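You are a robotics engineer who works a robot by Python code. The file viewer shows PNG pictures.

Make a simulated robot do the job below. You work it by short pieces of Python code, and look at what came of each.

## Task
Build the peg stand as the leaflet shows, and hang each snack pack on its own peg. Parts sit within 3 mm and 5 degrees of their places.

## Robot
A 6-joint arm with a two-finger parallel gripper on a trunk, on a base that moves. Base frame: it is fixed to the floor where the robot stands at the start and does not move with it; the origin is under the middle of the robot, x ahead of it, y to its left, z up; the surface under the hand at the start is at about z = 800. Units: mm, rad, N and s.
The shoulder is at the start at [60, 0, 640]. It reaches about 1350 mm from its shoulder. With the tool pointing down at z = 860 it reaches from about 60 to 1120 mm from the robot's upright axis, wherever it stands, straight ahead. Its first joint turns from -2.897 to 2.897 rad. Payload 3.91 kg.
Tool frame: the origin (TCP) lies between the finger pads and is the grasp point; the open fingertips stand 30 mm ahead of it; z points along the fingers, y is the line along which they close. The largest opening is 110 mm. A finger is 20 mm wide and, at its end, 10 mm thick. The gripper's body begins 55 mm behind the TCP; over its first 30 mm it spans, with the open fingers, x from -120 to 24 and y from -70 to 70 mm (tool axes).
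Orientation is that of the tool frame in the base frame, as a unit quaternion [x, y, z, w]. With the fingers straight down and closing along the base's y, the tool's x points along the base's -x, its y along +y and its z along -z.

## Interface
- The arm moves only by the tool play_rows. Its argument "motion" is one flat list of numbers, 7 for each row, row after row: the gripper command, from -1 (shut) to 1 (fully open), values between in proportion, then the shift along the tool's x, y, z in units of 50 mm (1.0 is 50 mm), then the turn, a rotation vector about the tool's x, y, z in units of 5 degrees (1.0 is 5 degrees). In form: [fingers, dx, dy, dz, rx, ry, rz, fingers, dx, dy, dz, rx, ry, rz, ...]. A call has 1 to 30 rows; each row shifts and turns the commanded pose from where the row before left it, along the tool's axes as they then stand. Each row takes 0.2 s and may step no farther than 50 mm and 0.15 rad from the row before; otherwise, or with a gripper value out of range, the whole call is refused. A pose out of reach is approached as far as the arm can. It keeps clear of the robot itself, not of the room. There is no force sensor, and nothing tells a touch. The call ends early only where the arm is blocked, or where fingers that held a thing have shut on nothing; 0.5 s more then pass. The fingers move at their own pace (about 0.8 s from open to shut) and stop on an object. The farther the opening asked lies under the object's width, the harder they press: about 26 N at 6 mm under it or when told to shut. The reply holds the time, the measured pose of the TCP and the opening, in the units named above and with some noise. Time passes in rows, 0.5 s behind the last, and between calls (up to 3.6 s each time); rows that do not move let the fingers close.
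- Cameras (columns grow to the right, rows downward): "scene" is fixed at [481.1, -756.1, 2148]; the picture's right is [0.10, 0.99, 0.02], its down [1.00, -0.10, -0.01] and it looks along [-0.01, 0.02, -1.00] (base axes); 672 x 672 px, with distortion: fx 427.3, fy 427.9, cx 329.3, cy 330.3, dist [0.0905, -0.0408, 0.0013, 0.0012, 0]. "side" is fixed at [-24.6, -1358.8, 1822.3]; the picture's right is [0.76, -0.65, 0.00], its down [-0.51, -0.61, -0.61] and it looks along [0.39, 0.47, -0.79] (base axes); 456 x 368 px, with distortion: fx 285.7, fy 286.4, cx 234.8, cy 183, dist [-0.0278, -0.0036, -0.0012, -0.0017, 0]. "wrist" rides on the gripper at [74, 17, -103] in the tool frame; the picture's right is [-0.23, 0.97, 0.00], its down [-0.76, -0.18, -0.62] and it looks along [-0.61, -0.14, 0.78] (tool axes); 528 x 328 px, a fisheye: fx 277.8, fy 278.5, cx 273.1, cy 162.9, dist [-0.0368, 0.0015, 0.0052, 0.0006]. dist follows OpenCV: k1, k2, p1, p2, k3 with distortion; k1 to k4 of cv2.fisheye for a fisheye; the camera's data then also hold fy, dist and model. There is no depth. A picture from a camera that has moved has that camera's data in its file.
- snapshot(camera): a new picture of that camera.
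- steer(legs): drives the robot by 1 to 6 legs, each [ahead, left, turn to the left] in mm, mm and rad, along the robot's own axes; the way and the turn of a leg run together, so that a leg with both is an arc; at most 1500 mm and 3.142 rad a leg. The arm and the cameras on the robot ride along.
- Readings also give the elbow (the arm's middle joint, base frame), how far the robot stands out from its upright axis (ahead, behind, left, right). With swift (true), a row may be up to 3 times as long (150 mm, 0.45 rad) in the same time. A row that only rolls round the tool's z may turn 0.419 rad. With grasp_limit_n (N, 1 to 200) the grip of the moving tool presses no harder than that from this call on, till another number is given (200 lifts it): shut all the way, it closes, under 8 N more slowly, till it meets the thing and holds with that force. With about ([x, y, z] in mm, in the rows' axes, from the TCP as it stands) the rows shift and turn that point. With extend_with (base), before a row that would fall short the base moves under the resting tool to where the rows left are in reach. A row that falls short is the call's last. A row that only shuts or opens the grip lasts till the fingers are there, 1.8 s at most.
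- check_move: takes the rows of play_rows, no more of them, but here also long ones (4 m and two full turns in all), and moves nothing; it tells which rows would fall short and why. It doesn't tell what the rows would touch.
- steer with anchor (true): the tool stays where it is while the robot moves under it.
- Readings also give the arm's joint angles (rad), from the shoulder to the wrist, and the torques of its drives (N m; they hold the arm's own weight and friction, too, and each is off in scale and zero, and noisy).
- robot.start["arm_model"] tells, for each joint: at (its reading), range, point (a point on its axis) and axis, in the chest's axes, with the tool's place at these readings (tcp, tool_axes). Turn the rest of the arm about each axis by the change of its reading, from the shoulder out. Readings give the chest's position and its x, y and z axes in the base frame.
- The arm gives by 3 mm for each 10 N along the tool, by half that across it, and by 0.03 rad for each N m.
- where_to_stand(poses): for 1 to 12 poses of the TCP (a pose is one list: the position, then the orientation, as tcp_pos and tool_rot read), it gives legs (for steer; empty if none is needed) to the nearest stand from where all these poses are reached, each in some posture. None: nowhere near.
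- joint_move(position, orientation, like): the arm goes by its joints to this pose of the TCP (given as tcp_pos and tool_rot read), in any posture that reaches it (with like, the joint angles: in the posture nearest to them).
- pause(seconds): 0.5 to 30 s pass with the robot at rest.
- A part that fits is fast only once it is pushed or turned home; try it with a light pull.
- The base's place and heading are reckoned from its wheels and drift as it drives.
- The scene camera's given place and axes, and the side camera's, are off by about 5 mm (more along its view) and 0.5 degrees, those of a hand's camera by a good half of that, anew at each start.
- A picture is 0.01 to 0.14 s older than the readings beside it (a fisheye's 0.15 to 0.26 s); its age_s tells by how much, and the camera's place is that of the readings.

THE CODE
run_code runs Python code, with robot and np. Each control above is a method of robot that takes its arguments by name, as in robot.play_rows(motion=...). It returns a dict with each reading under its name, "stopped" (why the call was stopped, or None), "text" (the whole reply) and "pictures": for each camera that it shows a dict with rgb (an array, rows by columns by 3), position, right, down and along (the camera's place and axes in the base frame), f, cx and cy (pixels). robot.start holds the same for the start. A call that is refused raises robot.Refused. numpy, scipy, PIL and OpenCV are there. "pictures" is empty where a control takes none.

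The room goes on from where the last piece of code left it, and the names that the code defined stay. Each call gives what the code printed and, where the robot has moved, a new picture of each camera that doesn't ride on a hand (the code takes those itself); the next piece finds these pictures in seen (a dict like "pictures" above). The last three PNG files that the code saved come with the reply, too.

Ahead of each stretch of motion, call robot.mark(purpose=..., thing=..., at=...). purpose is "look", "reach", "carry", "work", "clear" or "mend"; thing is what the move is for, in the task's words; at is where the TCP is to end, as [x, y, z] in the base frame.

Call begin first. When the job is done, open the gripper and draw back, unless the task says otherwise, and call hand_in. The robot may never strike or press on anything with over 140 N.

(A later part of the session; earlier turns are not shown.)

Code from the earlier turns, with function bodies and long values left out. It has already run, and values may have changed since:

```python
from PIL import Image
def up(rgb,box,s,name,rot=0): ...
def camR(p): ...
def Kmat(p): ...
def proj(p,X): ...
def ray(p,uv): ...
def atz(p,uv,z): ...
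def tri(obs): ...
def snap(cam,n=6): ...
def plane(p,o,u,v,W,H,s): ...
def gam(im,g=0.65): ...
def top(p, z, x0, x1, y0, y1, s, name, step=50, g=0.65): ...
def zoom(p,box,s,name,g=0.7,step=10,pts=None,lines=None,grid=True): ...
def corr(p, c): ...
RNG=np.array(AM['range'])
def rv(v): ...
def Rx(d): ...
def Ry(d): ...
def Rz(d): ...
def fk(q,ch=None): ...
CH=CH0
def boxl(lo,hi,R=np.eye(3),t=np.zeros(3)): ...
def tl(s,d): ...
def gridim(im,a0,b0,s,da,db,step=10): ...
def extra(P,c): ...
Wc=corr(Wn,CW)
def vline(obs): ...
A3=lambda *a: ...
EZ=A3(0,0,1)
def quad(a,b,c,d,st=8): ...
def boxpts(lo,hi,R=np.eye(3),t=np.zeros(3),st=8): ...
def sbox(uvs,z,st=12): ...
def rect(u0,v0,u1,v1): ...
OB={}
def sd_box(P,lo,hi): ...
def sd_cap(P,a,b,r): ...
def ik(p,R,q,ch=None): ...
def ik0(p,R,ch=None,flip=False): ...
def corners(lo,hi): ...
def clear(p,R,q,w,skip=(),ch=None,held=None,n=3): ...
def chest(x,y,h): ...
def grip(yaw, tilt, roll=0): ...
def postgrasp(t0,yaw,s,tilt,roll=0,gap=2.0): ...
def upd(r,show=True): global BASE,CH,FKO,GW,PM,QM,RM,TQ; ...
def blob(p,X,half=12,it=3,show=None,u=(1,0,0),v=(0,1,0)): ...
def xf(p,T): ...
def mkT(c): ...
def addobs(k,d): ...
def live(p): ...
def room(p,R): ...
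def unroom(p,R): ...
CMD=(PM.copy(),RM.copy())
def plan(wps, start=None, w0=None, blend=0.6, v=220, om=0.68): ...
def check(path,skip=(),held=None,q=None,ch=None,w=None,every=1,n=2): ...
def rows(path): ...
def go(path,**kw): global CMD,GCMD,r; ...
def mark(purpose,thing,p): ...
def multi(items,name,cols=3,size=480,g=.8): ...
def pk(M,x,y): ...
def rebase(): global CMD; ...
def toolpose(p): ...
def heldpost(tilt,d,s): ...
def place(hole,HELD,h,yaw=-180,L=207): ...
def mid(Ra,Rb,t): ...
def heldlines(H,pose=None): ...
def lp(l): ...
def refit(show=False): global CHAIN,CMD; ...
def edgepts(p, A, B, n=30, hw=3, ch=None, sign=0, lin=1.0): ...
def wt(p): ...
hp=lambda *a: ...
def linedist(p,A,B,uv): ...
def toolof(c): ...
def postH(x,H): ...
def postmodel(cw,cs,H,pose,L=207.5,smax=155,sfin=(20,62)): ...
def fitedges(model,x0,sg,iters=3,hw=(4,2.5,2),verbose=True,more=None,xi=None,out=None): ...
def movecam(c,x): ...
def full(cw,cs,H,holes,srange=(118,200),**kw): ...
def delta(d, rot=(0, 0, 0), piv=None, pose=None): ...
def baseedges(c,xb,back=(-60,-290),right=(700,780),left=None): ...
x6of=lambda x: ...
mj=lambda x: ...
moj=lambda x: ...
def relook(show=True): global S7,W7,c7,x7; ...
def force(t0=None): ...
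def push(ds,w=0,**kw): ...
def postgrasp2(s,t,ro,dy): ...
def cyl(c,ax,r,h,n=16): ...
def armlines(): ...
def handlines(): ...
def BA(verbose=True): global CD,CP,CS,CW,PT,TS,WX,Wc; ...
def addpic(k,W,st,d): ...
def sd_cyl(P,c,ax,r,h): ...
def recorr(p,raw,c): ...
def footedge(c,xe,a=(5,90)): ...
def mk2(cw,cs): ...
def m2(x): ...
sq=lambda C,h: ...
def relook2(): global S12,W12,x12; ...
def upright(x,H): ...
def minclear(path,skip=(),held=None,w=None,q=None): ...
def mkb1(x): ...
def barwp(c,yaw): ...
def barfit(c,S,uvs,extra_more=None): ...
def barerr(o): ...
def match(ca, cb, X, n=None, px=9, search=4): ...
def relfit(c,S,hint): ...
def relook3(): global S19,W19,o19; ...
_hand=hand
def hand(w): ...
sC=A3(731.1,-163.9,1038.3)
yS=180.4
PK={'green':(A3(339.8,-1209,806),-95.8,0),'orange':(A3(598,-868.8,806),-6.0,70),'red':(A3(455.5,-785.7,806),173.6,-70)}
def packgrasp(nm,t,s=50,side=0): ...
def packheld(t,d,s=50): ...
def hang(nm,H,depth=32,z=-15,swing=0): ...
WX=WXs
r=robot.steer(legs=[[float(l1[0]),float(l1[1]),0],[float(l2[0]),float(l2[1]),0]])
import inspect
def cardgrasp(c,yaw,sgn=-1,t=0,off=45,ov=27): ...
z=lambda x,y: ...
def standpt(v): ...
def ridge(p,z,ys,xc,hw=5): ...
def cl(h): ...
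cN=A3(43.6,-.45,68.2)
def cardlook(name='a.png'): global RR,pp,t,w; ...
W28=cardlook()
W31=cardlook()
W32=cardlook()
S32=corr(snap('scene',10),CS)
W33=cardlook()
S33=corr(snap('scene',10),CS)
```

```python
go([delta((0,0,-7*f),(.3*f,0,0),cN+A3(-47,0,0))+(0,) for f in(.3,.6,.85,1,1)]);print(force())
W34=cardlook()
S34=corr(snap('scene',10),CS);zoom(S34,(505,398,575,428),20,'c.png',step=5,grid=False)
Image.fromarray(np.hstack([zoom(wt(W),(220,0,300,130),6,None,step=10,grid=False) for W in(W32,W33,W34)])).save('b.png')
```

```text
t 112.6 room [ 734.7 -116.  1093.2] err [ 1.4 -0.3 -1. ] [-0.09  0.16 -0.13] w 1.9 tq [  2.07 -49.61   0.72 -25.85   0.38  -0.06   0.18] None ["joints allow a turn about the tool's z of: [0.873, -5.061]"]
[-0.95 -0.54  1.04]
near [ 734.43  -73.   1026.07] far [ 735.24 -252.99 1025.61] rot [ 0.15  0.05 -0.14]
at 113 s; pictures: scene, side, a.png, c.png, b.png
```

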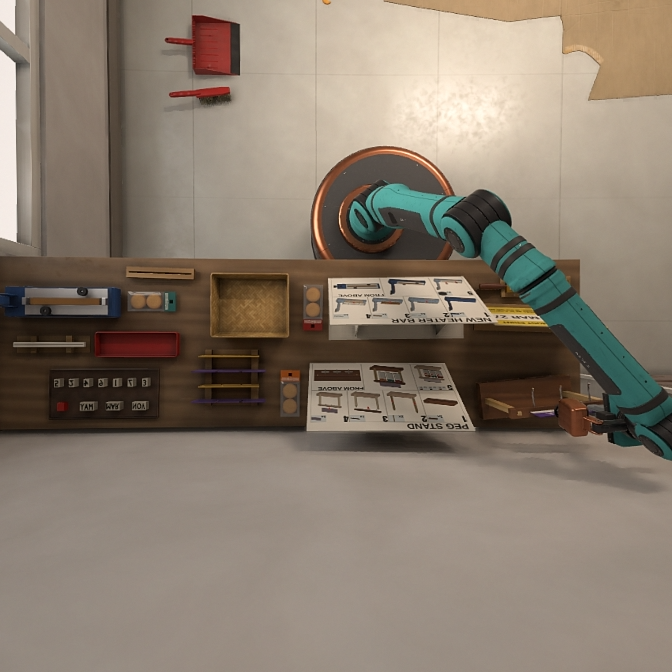

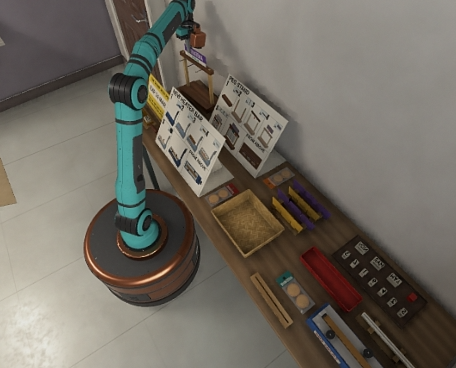

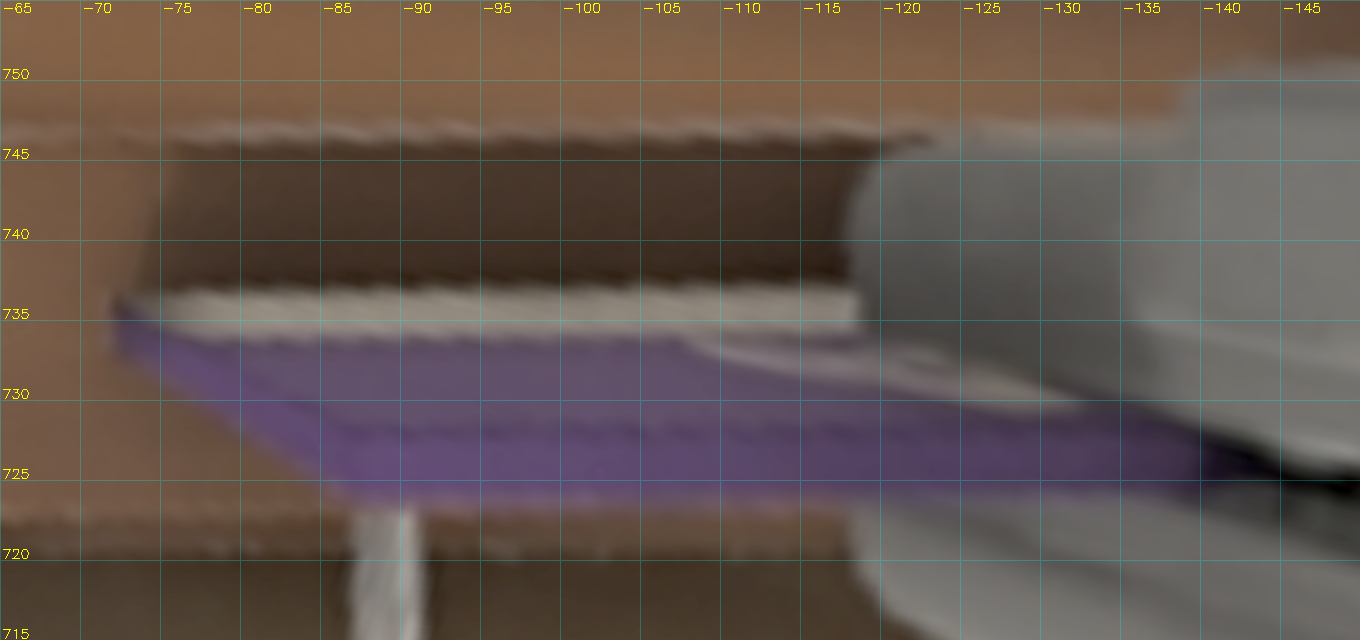

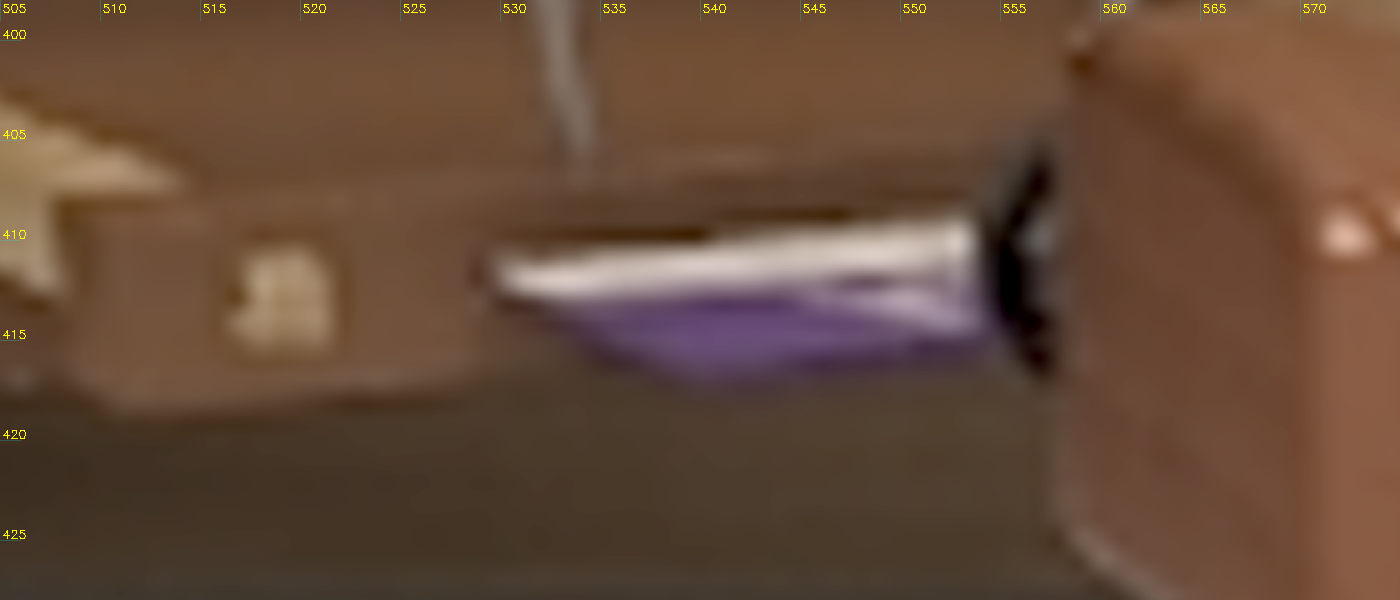

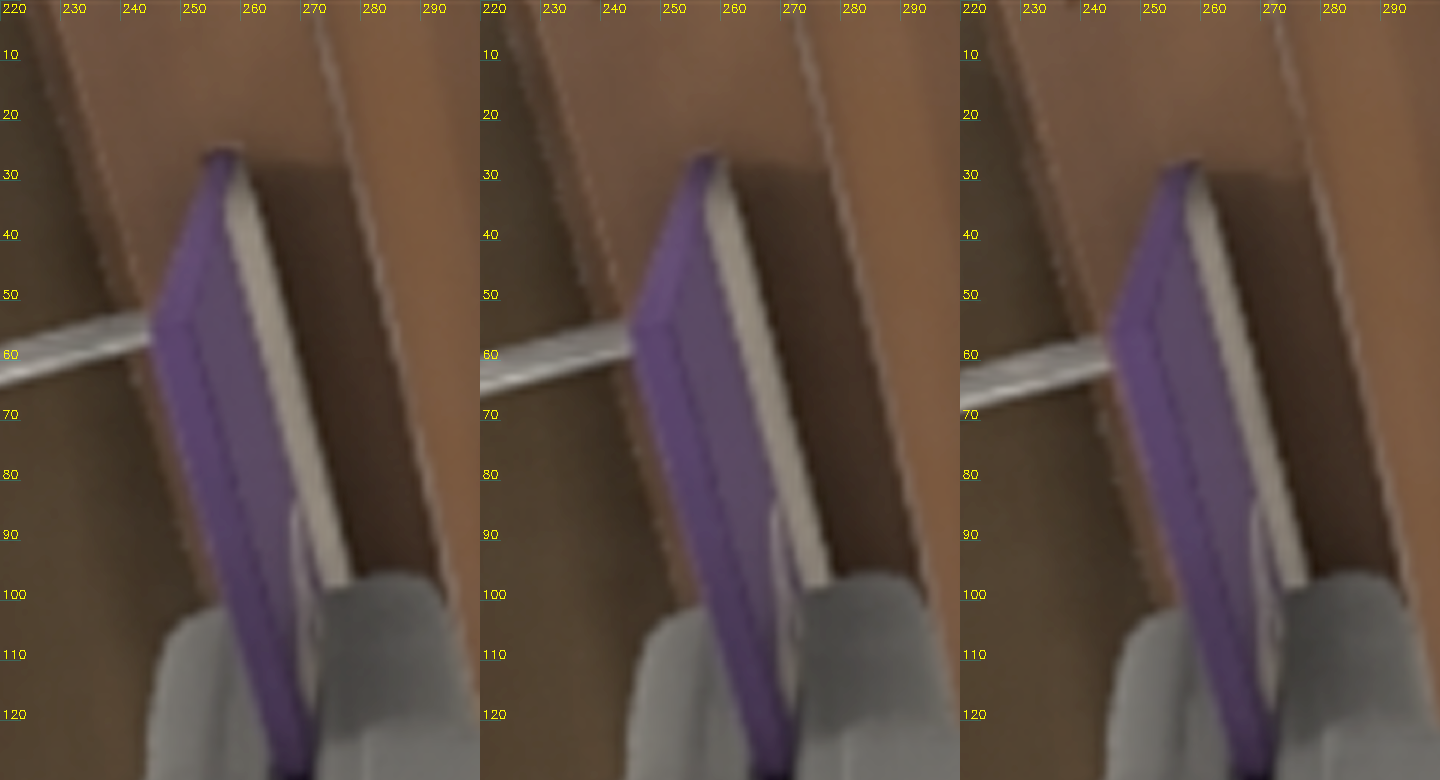

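```python
push([-2,-4,-5,-5])
for i in range(2):
    f=force()[2]
    if f<12: d=min(4,(17-f)/2.6);push([-d*.6,-d,-d])
W35=cardlook()
S35=corr(snap('scene',10),CS);zoom(S35,(505,398,575,428),20,'c.png',step=5,grid=False)
Image.fromarray(np.hstack([zoom(wt(W),(220,0,300,130),6,None,step=10,grid=False) for W in(W33,W34,W35)])).save('b.png')
```

```text
t 113.5 room [ 735.2 -116.  1093. ] err [ 1.9 -0.3  3.8] [-0.26  0.   -0.13] w 1.9 tq [  2.41 -42.43   0.59 -20.73   0.47  -0.08   0.11] None ["joints allow a turn about the tool's z of: [0.873, -5.061]"]
force on hand [-1.  -0.3 10.4]
t 114.3 room [ 734.1 -115.5 1092.8] err [0.8 0.1 6.2] [-0.26 -0.16 -0.13] w 1.9 tq [  2.55 -35.84   0.65 -16.16   0.48  -0.08   0.1 ] None ["joints allow a turn about the tool's z of: [0.873, -5.061]"]
force on hand [-1.  -0.1 18.8]
near [ 734.05  -74.74 1024.6 ] far [ 734.95 -254.74 1024.65] rot [-0.01 -0.17 -0.11]
at 114 s; pictures: scene, side, a.png, c.png, b.png
```

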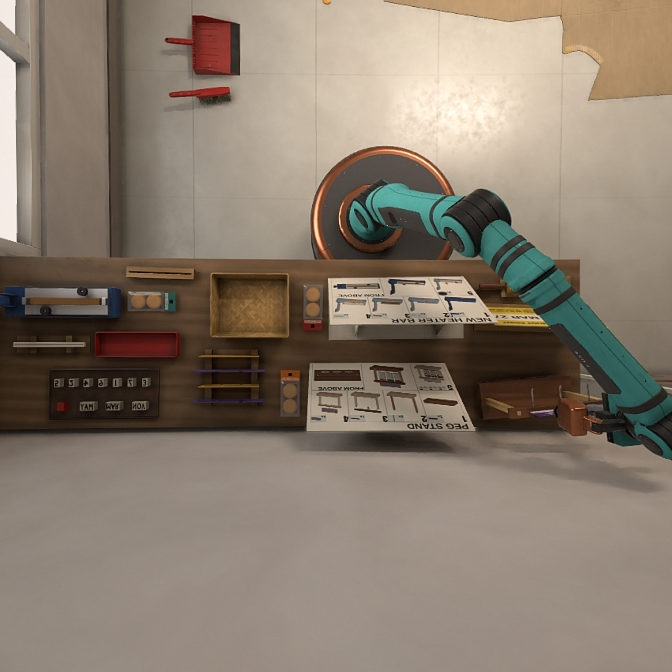

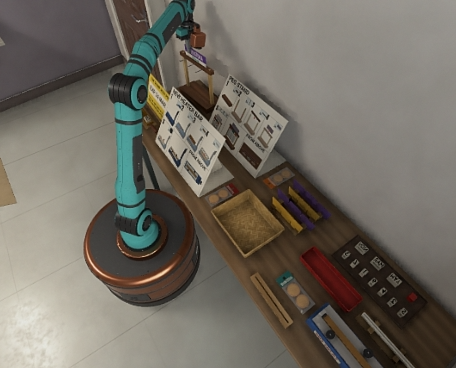

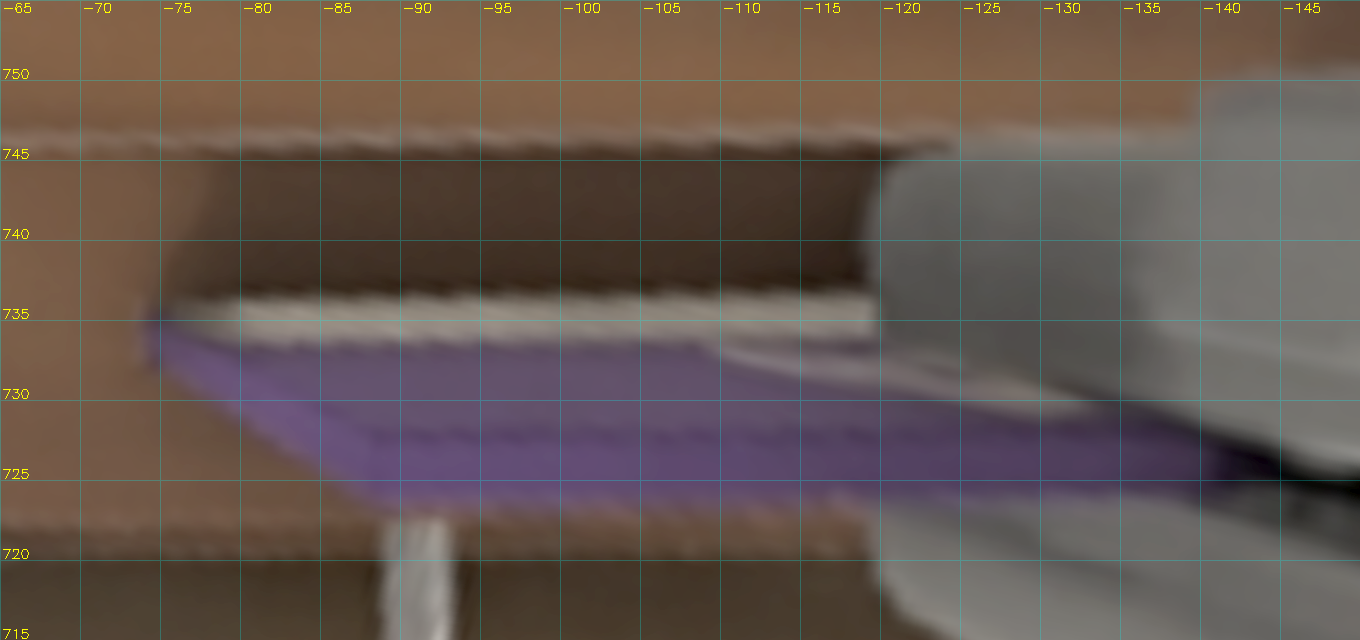

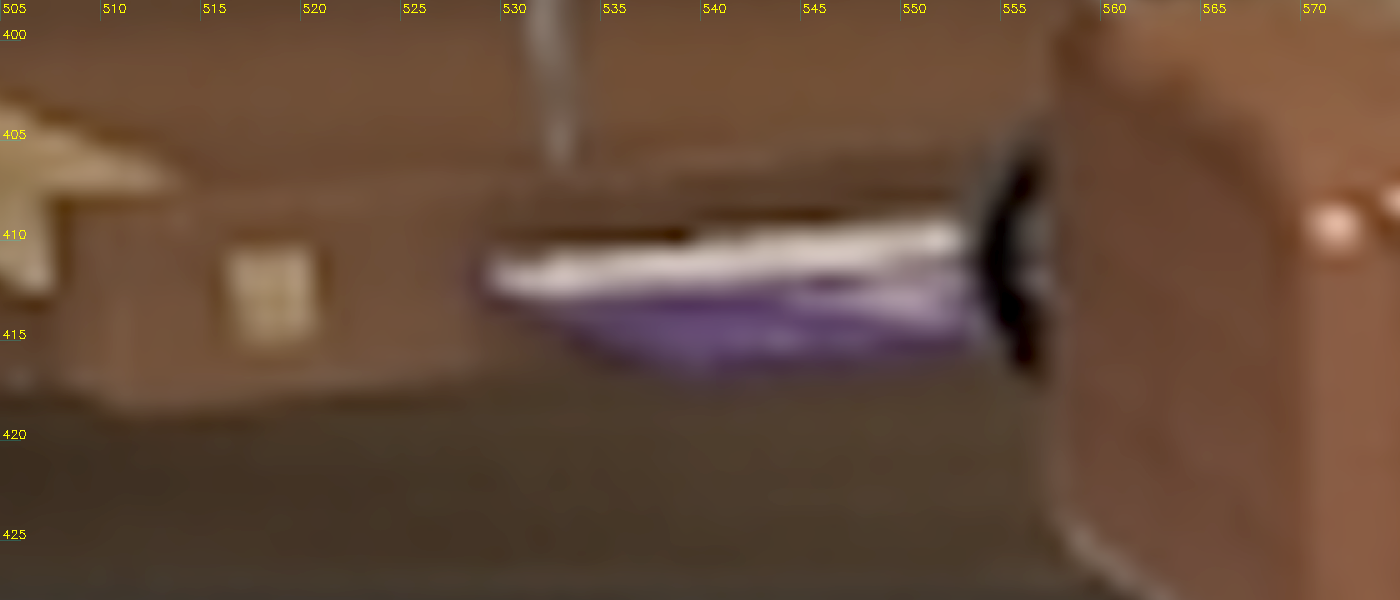

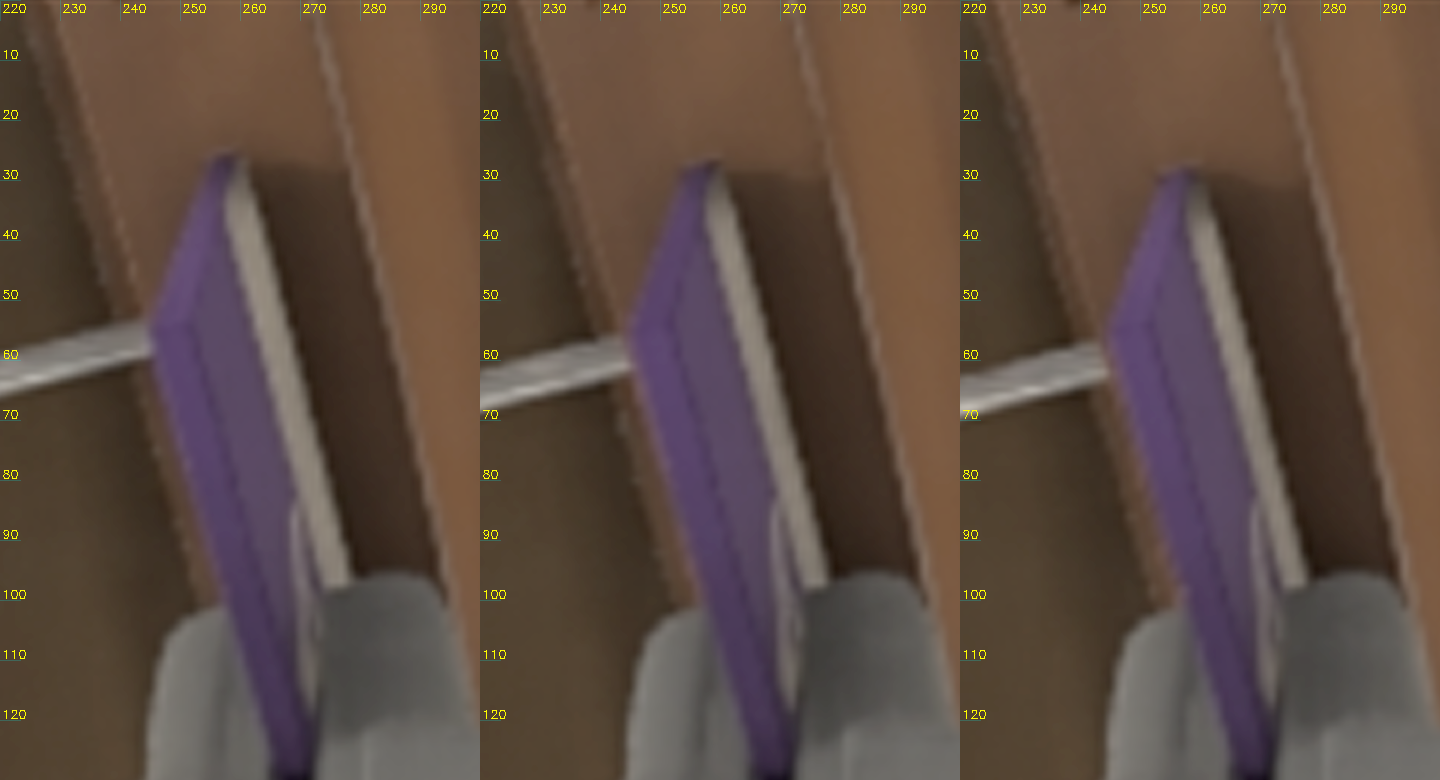

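```python
push([4,8,9.5,9.5])
f=force()[2];print(room(PM,RM)[0])
if f>-3: push([-3,-6,-7.5,-7.5])
```

```text
t 115.1 room [ 736.5 -116.2 1095.8] err [ 3.2 -0.6 -0.3] [-0.01  0.08 -0.21] w 1.9 tq [  1.83 -48.94   0.6  -26.58   0.41   0.06   0.11] None ["joints allow a turn about the tool's z of: [0.873, -5.061]"]
force on hand [-1.2 -1.   0.7]
[ 736.46 -116.24 1095.78]
t 116.0 room [ 735.  -115.8 1092.2] err [ 1.7 -0.1  3.6] [-0.26  0.   -0.13] w 1.9 tq [  2.16 -40.43   0.3  -19.54   0.42  -0.12   0.12] None ["joints allow a turn about the tool's z of: [0.873, -5.061]"]
force on hand [-1.1 -0.6 12.7]
at 116 s; pictures: scene, side
```

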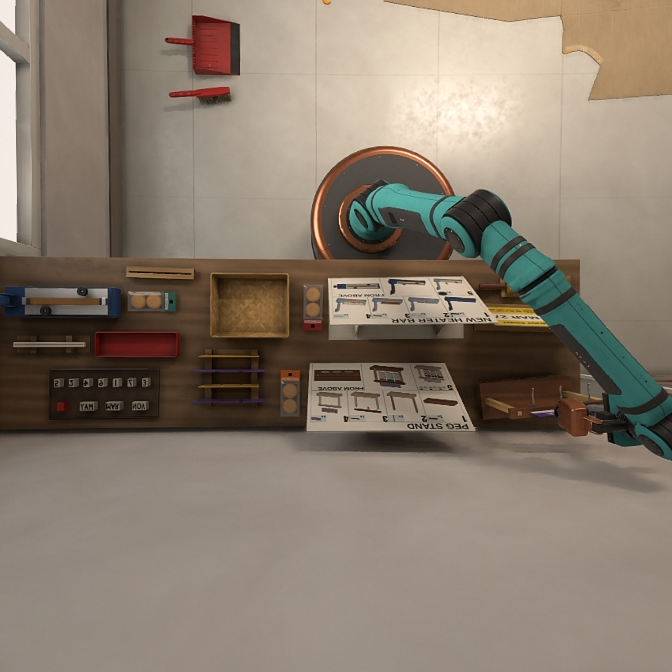

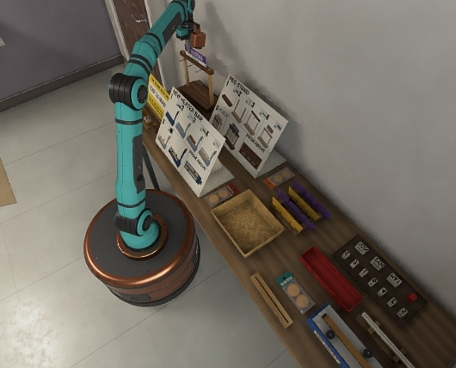

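```python
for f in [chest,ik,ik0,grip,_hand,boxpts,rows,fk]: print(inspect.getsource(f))
print(RNG,BASE,CH,room(A3(BASE[0],BASE[1],0),Rz(np.degrees(BASE[2]))))
print(r['text'])
print({k:(v.min(0).round(),v.max(0).round(),len(v)) for k,v in OB.items()})
```

```text
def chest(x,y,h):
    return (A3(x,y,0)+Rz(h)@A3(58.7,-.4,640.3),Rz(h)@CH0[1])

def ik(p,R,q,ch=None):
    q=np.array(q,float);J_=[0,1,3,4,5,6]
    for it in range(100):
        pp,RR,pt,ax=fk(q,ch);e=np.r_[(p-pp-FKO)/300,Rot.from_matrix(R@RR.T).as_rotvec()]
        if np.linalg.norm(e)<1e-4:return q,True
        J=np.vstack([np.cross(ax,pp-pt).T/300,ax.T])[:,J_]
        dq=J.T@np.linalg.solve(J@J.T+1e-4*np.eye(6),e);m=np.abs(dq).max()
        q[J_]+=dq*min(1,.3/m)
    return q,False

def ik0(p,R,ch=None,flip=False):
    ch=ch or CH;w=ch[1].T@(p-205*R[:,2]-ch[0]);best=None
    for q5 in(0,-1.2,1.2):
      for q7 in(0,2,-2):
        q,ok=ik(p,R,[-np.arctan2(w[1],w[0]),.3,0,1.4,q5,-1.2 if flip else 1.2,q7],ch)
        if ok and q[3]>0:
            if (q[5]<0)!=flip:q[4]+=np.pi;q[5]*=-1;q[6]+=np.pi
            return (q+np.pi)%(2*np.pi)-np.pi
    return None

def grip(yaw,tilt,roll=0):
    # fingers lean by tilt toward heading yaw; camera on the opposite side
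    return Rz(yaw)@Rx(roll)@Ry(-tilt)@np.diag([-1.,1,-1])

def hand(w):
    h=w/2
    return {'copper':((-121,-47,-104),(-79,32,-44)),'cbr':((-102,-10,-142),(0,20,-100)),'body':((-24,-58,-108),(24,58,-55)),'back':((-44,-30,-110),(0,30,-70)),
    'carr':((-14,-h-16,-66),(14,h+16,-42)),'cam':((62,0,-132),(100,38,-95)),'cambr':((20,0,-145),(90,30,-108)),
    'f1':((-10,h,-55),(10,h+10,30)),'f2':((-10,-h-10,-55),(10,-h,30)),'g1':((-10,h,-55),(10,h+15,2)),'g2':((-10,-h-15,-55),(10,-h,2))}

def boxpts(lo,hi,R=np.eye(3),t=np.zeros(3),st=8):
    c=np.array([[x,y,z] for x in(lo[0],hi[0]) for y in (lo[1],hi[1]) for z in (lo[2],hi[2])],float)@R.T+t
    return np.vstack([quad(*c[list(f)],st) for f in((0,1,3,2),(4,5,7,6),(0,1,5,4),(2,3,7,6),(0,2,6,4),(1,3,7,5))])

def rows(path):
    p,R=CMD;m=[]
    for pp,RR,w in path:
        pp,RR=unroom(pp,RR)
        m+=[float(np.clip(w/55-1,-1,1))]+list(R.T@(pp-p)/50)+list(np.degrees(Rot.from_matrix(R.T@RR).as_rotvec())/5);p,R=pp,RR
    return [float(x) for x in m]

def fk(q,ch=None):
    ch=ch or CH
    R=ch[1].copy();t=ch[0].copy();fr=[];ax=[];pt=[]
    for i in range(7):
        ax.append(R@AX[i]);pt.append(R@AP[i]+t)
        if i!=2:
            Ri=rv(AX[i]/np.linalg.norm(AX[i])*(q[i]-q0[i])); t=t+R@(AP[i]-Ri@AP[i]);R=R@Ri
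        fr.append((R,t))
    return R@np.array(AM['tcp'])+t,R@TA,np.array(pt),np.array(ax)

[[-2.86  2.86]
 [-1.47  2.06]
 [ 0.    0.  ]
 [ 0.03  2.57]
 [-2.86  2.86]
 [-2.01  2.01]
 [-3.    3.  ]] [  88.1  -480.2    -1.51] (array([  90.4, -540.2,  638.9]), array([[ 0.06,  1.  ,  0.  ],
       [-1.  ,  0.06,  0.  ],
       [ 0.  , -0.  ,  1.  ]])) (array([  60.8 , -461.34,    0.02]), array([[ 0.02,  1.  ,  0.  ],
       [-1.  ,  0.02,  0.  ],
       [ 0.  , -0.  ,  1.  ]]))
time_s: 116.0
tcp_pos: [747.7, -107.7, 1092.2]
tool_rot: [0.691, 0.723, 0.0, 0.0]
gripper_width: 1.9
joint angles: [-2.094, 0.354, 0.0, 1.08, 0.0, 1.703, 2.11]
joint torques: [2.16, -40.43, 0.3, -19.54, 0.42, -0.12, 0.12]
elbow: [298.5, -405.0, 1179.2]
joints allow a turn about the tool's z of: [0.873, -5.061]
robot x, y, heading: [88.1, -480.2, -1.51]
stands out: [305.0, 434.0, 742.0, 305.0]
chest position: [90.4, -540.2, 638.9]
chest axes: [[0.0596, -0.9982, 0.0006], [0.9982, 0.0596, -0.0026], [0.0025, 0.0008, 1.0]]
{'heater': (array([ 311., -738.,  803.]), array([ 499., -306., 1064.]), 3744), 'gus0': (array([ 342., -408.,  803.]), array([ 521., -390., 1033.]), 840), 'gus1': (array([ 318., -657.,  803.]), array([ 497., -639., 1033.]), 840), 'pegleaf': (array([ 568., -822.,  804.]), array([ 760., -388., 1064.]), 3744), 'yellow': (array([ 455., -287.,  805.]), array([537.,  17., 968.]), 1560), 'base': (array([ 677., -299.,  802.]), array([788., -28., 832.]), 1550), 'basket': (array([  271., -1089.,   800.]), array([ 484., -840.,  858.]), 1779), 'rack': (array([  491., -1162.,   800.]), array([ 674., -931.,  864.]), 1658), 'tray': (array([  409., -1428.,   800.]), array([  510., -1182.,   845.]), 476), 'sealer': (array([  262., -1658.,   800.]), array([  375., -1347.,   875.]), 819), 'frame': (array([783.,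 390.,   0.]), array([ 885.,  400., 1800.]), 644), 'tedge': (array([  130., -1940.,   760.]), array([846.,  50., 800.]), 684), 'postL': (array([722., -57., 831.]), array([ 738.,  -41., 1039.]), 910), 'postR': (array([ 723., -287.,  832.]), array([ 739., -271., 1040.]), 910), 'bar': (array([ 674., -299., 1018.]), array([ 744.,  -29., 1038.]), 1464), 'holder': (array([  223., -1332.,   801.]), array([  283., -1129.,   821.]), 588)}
at 116 s; pictures: none, as the robot has not moved
```

```python
OB['cardS']=boxpts((-1.5,-90,0),(1.5,90,53),Rz(.4),sC,5)
PK['green']=(A3(339.6,-1209.4,805.3),-95.8,0)
print(PK)
CAMB=(A3(77,18.5,-110),camR(Wc).T,A3(19,14.5,13))
print(camR(Wc),Wc['right'],Wc['along'])
def hclear(p,R,w,skip=(),n=2,held=None):
    H=hand(w);H.pop('cam');H['cambr']=((20,3,-140),(80,27,-112));out=[]
    for on,P in OB.items():
        if on in skip:continue
        Pn=P[np.linalg.norm(P-(p-60*R[:,2]),axis=1)<230]
        if not len(Pn):continue
        Pt=(Pn-p)@R;c=[(sd_box(Pt,*b).min(),k) for k,b in H.items()]
        c.append((sd_box((Pt-CAMB[0])@CAMB[1],-CAMB[2],CAMB[2]).min(),'cam'))
        c.append((sd_cap(Pn,p-205*R[:,2],p-125*R[:,2],35).min(),'flange'))
        if held is not None:c.append((sd_box((Pt-held[3])@held[2],held[0],held[1]).min(),'held'))
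        d,k=min(c);out.append((round(float(d),1),k,on))
    return sorted(out)[:n]
def hang(nm,H,depth=33,z=-15,swing=0,pitch=0,side=0,yaw=0):
    R=Rz(yS+yaw)@Rx(swing)@Ry(90-pitch)@H[2].T
    return sC+Rz(yS)@A3(depth,PK[nm][2]+side,z)-R@H[3],R
for nm in PK:
  for t_ in(30,36,42):
    for s in(30,40,50,60):
        p,R,d=packgrasp(nm,t_,s,7 if nm=='red' else 0);H=packheld(t_,d,s)
        need=[]
        for dep,zz in((69,-6),(33,-15)):
            for pi in range(0,40,2):
                if hclear(*hang(nm,H,dep,zz,0,pi),60,skip=('bar',))[0][0]>=8:break
            need.append(pi)
        print(nm,t_,s,hclear(p,R,82 if nm=='red' else 74),need)
print(hang('green',H,pitch=10)[1][:,2],hang('green',H,pitch=0)[1][:,2])
```

```text
{'green': (array([  339.6, -1209.4,   805.3]), -95.8, 0), 'orange': (array([ 598. , -868.8,  806. ]), -6.0, 70), 'red': (array([ 455.5, -785.7,  806. ]), 173.6, -70)}
[[-0.22  0.97  0.01]
 [-0.76 -0.17 -0.63]
 [-0.61 -0.14  0.78]] [-0.22  0.97  0.01] [-0.61 -0.14  0.78]
green 30 30 [(14.2, 'g2', 'holder'), (20.3, 'cam', 'basket')] [20, 10]
green 30 40 [(14.5, 'g2', 'holder'), (24.5, 'cam', 'basket')] [24, 16]
green 30 50 [(15.0, 'g2', 'holder'), (31.2, 'cam', 'basket')] [26, 22]
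green 30 60 [(14.8, 'g2', 'holder'), (38.3, 'g1', 'tray')] [28, 30]
green 36 30 [(3.5, 'cam', 'basket'), (14.0, 'g2', 'holder')] [12, 4]
green 36 40 [(7.6, 'cam', 'basket'), (13.9, 'g2', 'holder')] [18, 8]
green 36 50 [(14.2, 'g2', 'holder'), (16.7, 'cam', 'basket')] [22, 14]
green 36 60 [(14.8, 'g2', 'holder'), (26.4, 'cam', 'basket')] [24, 22]
green 42 30 [(-6.8, 'cam', 'basket'), (13.4, 'g2', 'holder')] [6, 0]
green 42 40 [(1.1, 'cam', 'basket'), (13.9, 'g2', 'holder')] [12, 2]
green 42 50 [(10.4, 'cam', 'basket'), (13.8, 'g2', 'holder')] [16, 6]
green 42 60 [(14.0, 'g2', 'holder'), (20.3, 'cam', 'basket')] [18, 12]
orange 30 30 [(6.1, 'carr', 'pegleaf'), (12.7, 'body', 'rack')] [18, 0]
orange 30 40 [(1.1, 'body', 'pegleaf'), (12.5, 'body', 'rack')] [22, 2]
orange 30 50 [(1.1, 'body', 'pegleaf'), (12.8, 'body', 'rack')] [28, 18]
orange 30 60 [(1.1, 'body', 'pegleaf'), (12.4, 'body', 'rack')] [30, 24]
orange 36 30 [(2.8, 'cam', 'basket'), (7.1, 'g1', 'pegleaf')] [12, 2]
orange 36 40 [(4.8, 'cam', 'basket'), (5.8, 'body', 'pegleaf')] [16, 6]
orange 36 50 [(1.1, 'body', 'pegleaf'), (7.5, 'cam', 'basket')] [22, 10]
orange 36 60 [(1.1, 'body', 'pegleaf'), (11.4, 'body', 'rack')] [24, 16]
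orange 42 30 [(-0.3, 'cam', 'basket'), (7.1, 'g1', 'pegleaf')] [6, 0]
orange 42 40 [(1.4, 'cam', 'basket'), (6.7, 'carr', 'pegleaf')] [10, 0]
orange 42 50 [(3.1, 'cam', 'basket'), (3.6, 'body', 'pegleaf')] [14, 2]
orange 42 60 [(1.1, 'body', 'pegleaf'), (6.6, 'cam', 'basket')] [20, 6]
red 30 30 [(6.2, 'copper', 'heater'), (6.7, 'g1', 'basket')] [20, 14]
red 30 40 [(6.1, 'copper', 'heater'), (6.8, 'g1', 'basket')] [22, 20]
red 30 50 [(6.0, 'copper', 'heater'), (7.0, 'g1', 'basket')] [24, 28]
red 30 60 [(6.7, 'copper', 'heater'), (7.1, 'g1', 'basket')] [26, 32]
red 36 30 [(5.9, 'carr', 'basket'), (6.4, 'copper', 'heater')] [14, 8]
red 36 40 [(5.7, 'carr', 'basket'), (6.3, 'copper', 'heater')] [18, 14]
red 36 50 [(5.7, 'carr', 'basket'), (6.2, 'copper', 'heater')] [20, 20]
red 36 60 [(6.1, 'copper', 'heater'), (6.2, 'carr', 'basket')] [22, 26]
red 42 30 [(2.9, 'cam', 'pegleaf'), (5.2, 'carr', 'basket')] [8, 0]
red 42 40 [(4.2, 'body', 'basket'), (6.5, 'copper', 'heater')] [12, 4]
red 42 50 [(4.3, 'body', 'basket'), (6.4, 'copper', 'heater')] [14, 12]
red 42 60 [(4.6, 'body', 'basket'), (6.3, 'copper', 'heater')] [18, 20]
[ 0.62  0.   -0.79] [ 0.74  0.01 -0.67]
at 116 s; pictures: none, as the robot has not moved
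```

```python
_hand0=hand
def hand(w):
    H=_hand0(w);H.pop('cam');H['cambr']=((20,3,-140),(80,27,-112));return H
src=inspect.getsource(clear).replace("c+=[(sd_box(Pt,*b).min(),k) for k,b in H.items()]","c+=[(sd_box(Pt,*b).min(),k) for k,b in H.items()]+[(sd_box((Pt-CAMB[0])@CAMB[1],-CAMB[2],CAMB[2]).min(),'cam')]")
SRC_CLEAR=src;exec(src)
exec(inspect.getsource(hclear).replace("H.pop('cam');",""))
def armclear(q,ch):
    pp,RR,pt,ax=fk(q,ch);pt=pt@WX[0].T+WX[1];ax=ax@WX[0].T;out=[]
    for on,P in OB.items():
        out+=[(round(float(v.min())),k,on) for v,k in((sd_cap(P,pt[1],pt[3],85),'upper'),(sd_cap(P,pt[3]-40*ax[3],pt[3]+40*ax[3],80),'elbow'),(sd_cap(P,pt[3],pt[4],58),'fore0'),(sd_cap(P,pt[4],pt[5]-20*ax[4],46),'fore'),(sd_cyl(P,pt[5],ax[5],42,50),'wrist'))]
    return sorted(out)[:2]
def chroom(x,y,h):
    c=chest(x,y,h);return unroom(*c)
poses={}
for nm in PK:
    p,R,d=packgrasp(nm,35,36,6 if nm=='red' else 0);H=packheld(35,d,36)
    poses[nm+' pick']=(p,R);poses[nm+' thread']=hang(nm,H,69,-6,0,18);poses[nm+' hang']=hang(nm,H,33,-15,0,10)
for st in [(60.8,-461.3,-88.9),(66,-740,-88.9),(68,-840,-88.9),(45,-840,-88.9),(45,-900,-85)]:
    ch=chroom(*st);print(st)
    for k,(p,R) in poses.items():
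        q=ik0(*unroom(p,R),ch)
        print('  ',k,None if q is None else (q.round(2),'LIM' if np.any((q<RNG[:,0]-1e-6)|(q>RNG[:,1]+1e-6)) else '',armclear(q,ch)))
```

```text
(60.8, -461.3, -88.9)
   green pick (array([-0.44,  0.18,  0.  ,  1.88, -0.55,  0.62,  0.94]), '', [(86, 'wrist', 'basket'), (100, 'upper', 'tedge')])
   green thread (array([-2.22, -0.04,  0.  ,  1.78, -0.48,  0.92, -2.27]), '', [(119, 'upper', 'tedge'), (134, 'fore', 'heater')])
   green hang (array([-2.21, -0.01,  0.  ,  1.81, -0.65,  0.78, -2.15]), '', [(111, 'fore', 'heater'), (116, 'upper', 'tedge')])
   orange pick (array([-0.89,  0.01,  0.  ,  2.08,  0.57,  0.59, -0.96]), '', [(21, 'fore', 'heater'), (86, 'wrist', 'basket')])
   orange thread (array([-2.12, -0.1 ,  0.  ,  1.85, -0.43,  0.88, -2.39]), '', [(100, 'fore', 'heater'), (109, 'wrist', 'heater')])
   orange hang (array([-2.1 , -0.08,  0.  ,  1.88, -0.59,  0.72, -2.27]), '', [(73, 'fore', 'heater'), (87, 'wrist', 'heater')])
   red pick (array([-1.03,  0.04,  0.  ,  2.05, -0.23,  1.62,  2.79]), '', [(-37, 'fore', 'heater'), (47, 'fore', 'gus1')])
   red thread (array([-2.31,  0.04,  0.  ,  1.7 , -0.52,  0.97, -2.18]), '', [(111, 'upper', 'tedge'), (165, 'wrist', 'yellow')])
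   red hang (array([-2.3 ,  0.07,  0.  ,  1.73, -0.69,  0.84, -2.07]), '', [(108, 'upper', 'tedge'), (129, 'wrist', 'yellow')])
(66, -740, -88.9)
   green pick (array([-0.72, -0.21,  0.  ,  2.3 , -0.69,  0.74,  1.29]), '', [(85, 'wrist', 'basket'), (102, 'upper', 'tedge')])
   green thread (array([-2.51,  0.31,  0.  ,  1.36, -0.57,  1.14, -2.03]), '', [(57, 'upper', 'tedge'), (110, 'fore', 'heater')])
   green hang (array([-2.5 ,  0.33,  0.  ,  1.39, -0.73,  1.03, -1.94]), '', [(54, 'upper', 'tedge'), (84, 'fore', 'heater')])
   orange pick (array([-1.42, -0.18,  0.  ,  2.27,  0.04,  0.44, -0.06]), '', [(65, 'fore', 'heater'), (78, 'wrist', 'heater')])
   orange thread (array([-2.46,  0.21,  0.  ,  1.49, -0.56,  1.08, -2.06]), '', [(64, 'upper', 'tedge'), (92, 'fore', 'heater')])
   orange hang (array([-2.44,  0.23,  0.  ,  1.52, -0.73,  0.97, -1.96]), '', [(61, 'upper', 'tedge'), (63, 'fore', 'heater')])
   red pick (array([-1.55, -0.09,  0.  ,  2.19,  0.06,  1.65, -3.05]), 'LIM', [(16, 'fore', 'heater'), (69, 'wrist', 'pegleaf')])
   red thread (array([-2.56,  0.42,  0.  ,  1.2 , -0.57,  1.21, -2.02]), '', [(49, 'upper', 'tedge'), (106, 'upper', 'heater')])
   red hang (array([-2.55,  0.43,  0.  ,  1.23, -0.72,  1.1 , -1.94]), '', [(46, 'upper', 'tedge'), (102, 'upper', 'heater')])
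(68, -840, -88.9)
   green pick (array([-0.91, -0.34,  0.  ,  2.4 , -0.7 ,  0.87,  1.44]), '', [(85, 'wrist', 'basket'), (102, 'upper', 'tedge')])
   green thread (array([-2.58,  0.47,  0.  ,  1.12, -0.57,  1.24, -2.01]), '', [(34, 'upper', 'tedge'), (79, 'upper', 'basket')])
   green hang (array([-2.57,  0.48,  0.  ,  1.16, -0.72,  1.13, -1.94]), '', [(31, 'upper', 'tedge'), (70, 'fore', 'heater')])
   orange pick (array([-1.65, -0.19,  0.  ,  2.28, -0.26,  0.46,  0.4 ]), '', [(78, 'fore', 'heater'), (79, 'wrist', 'heater')])
   orange thread (array([-2.54,  0.35,  0.  ,  1.29, -0.57,  1.17, -2.02]), '', [(42, 'upper', 'tedge'), (82, 'upper', 'basket')])
   orange hang (array([-2.52,  0.37,  0.  ,  1.33, -0.73,  1.06, -1.94]), '', [(39, 'upper', 'tedge'), (58, 'fore', 'heater')])
   red pick (array([-1.75, -0.08,  0.  ,  2.18,  0.18,  1.63, -2.88]), '', [(34, 'fore', 'heater'), (65, 'wrist', 'pegleaf')])
   red thread (array([-2.62,  0.6 ,  0.  ,  0.9 , -0.57,  1.33, -2.03]), '', [(24, 'upper', 'tedge'), (82, 'upper', 'heater')])
   red hang (array([-2.61,  0.61,  0.  ,  0.94, -0.71,  1.22, -1.97]), '', [(21, 'upper', 'tedge'), (78, 'fore', 'heater')])
(45, -840, -88.9)
   green pick (array([-0.95, -0.3 ,  0.  ,  2.37, -0.71,  0.88,  1.48]), '', [(85, 'wrist', 'basket'), (106, 'fore', 'basket')])
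   green thread (array([-2.56,  0.49,  0.  ,  1.08, -0.57,  1.24, -2.04]), '', [(51, 'upper', 'tedge'), (96, 'upper', 'basket')])
   green hang (array([-2.55,  0.51,  0.  ,  1.12, -0.71,  1.13, -1.97]), '', [(48, 'upper', 'tedge'), (70, 'fore', 'heater')])
   orange pick (array([-1.64, -0.15,  0.  ,  2.24, -0.26,  0.46,  0.39]), '', [(78, 'fore', 'heater'), (79, 'wrist', 'heater')])
   orange thread (array([-2.51,  0.38,  0.  ,  1.26, -0.56,  1.16, -2.05]), '', [(60, 'upper', 'tedge'), (87, 'fore', 'heater')])
   orange hang (array([-2.5 ,  0.39,  0.  ,  1.29, -0.72,  1.05, -1.97]), '', [(57, 'fore', 'heater'), (57, 'upper', 'tedge')])
   red pick (array([-1.74, -0.04,  0.  ,  2.14,  0.17,  1.63, -2.88]), '', [(34, 'fore', 'heater'), (65, 'wrist', 'pegleaf')])
   red thread (array([-2.6 ,  0.63,  0.  ,  0.85, -0.56,  1.34, -2.06]), '', [(39, 'upper', 'tedge'), (95, 'upper', 'heater')])
   red hang (array([-2.59,  0.64,  0.  ,  0.9 , -0.7 ,  1.22, -2.  ]), '', [(36, 'upper', 'tedge'), (79, 'fore', 'heater')])
(45, -900, -85)
   green pick (array([-1.02, -0.37,  0.  ,  2.42, -0.7 ,  0.98,  1.58]), '', [(85, 'wrist', 'basket'), (106, 'fore', 'basket')])
   green thread (array([-2.53,  0.6 ,  0.  ,  0.9 , -0.57,  1.32, -2.05]), '', [(33, 'upper', 'tedge'), (70, 'upper', 'basket')])
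   green hang (array([-2.52,  0.61,  0.  ,  0.94, -0.7 ,  1.21, -1.99]), '', [(30, 'upper', 'tedge'), (59, 'fore', 'heater')])
   orange pick (array([-1.71, -0.14,  0.  ,  2.24, -0.4 ,  0.49,  0.63]), '', [(77, 'wrist', 'heater'), (83, 'fore', 'heater')])
   orange thread (array([-2.49,  0.47,  0.  ,  1.11, -0.57,  1.23, -2.04]), '', [(44, 'upper', 'tedge'), (79, 'upper', 'basket')])
   orange hang (array([-2.47,  0.49,  0.  ,  1.15, -0.71,  1.12, -1.97]), '', [(41, 'upper', 'tedge'), (53, 'fore', 'heater')])
   red pick (array([-1.79, -0.02,  0.  ,  2.12,  0.23,  1.61, -2.79]), '', [(43, 'fore', 'heater'), (61, 'wrist', 'pegleaf')])
   red thread (array([-2.57,  0.79,  0.  ,  0.57, -0.56,  1.46, -2.1 ]), '', [(12, 'upper', 'tedge'), (54, 'elbow', 'heater')])
   red hang (array([-2.55,  0.79,  0.  ,  0.64, -0.69,  1.33, -2.05]), '', [(10, 'upper', 'tedge'), (51, 'elbow', 'heater')])
at 116 s; pictures: none, as the robot has not moved
```

```python
p0,R0=room(*CMD);p0=p0+3.6*EZ
pG,RG,dG=packgrasp('green',35,38)
path=[(p0,R0,0),(p0,R0,22)]+plan([(p0+42*EZ,R0,22,150),(p0+A3(-45,-50,68),R0,26),(A3(410,-760,1140),mid(R0,RG,.6),74)],start=(p0,R0),w0=22,v=235,blend=.4)
print(len(path));q=check(path,every=3)
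assert len(path)<=30 and minclear(path[1:])[0]>4 and minclear(path,skip=('cardS',))[0]>15
mark('clear','header card',path[-1][0])
go(path)
S36=corr(snap('scene',10),CS);D36=corr(snap('side',10),CD)
a=zoom(S36,(500,372,635,428),10,None,step=10,grid=False);b=zoom(D36,(165,35,232.5,85),20,None,step=10,grid=False)
Image.fromarray(np.vstack([a,b])).save('a.png')
W36=snap('wrist');zoom(W36,(0,0,528,200),2.8,'b.png',step=50,grid=False);0
```

```text
21
0 [ 733. -116. 1092.] [-2.09  0.35  0.    1.09  0.    1.7   2.11] dq0.01   [(-4.0, 'f2', 'cardS'), (23.9, 'f2', 'bar')]
1 [ 733. -116. 1092.] [-2.09  0.35  0.    1.09  0.    1.7   2.11] dq0.00   [(7.0, 'f2', 'cardS'), (23.9, 'f2', 'bar')]
2 [ 733. -116. 1100.] [-2.09  0.35  0.    1.07  0.    1.72  2.11] dq0.02   [(7.0, 'f2', 'cardS'), (31.9, 'f2', 'bar')]
3 [ 730. -119. 1121.] [-2.09  0.36  0.    1.02  0.    1.75  2.11] dq0.04   [(9.1, 'f1', 'cardS'), (42.4, 'body', 'wall')]
6 [ 668. -210. 1159.] [-2.03  0.18  0.    1.19 -0.02  1.77  2.05] dq0.09   [(52.9, 'f1', 'cardS'), (84.5, 'upper', 'tedge')]
9 [ 608. -337. 1154.] [-1.91  0.    0.    1.42 -0.09  1.76  1.92] dq0.07   [(99.8, 'f2', 'heater'), (112.4, 'upper', 'tedge')]
12 [ 549. -464. 1150.] [-1.74 -0.14  0.    1.58 -0.18  1.75  1.76] dq0.06   [(60.8, 'f2', 'heater'), (108.7, 'f2', 'gus0')]
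15 [ 489. -591. 1146.] [-1.51 -0.26  0.    1.69 -0.26  1.71  1.53] dq0.08   [(53.0, 'f2', 'heater'), (98.0, 'f2', 'gus1')]
18 [ 430. -718. 1141.] [-1.22 -0.32  0.    1.76 -0.32  1.61  1.26] dq0.10   [(45.2, 'f1', 'heater'), (102.9, 'f1', 'gus1')]
20 [ 410. -760. 1140.] [-1.11 -0.33  0.    1.77 -0.34  1.56  1.17] dq0.03   [(51.5, 'f1', 'heater'), (134.1, 'f1', 'gus1')]
t 121.6 room [ 411.1 -759.1 1136.1] err [ 1.1  0.9 -3.9] [0.2  0.04 0.17] w 73.9 tq [  2.3   -3.78   0.62 -26.25   0.04  -0.3    0.19] None ["joints allow a turn about the tool's z of: [1.745, -4.189]"]
at 122 s; pictures: scene, side, a.png, b.png
```

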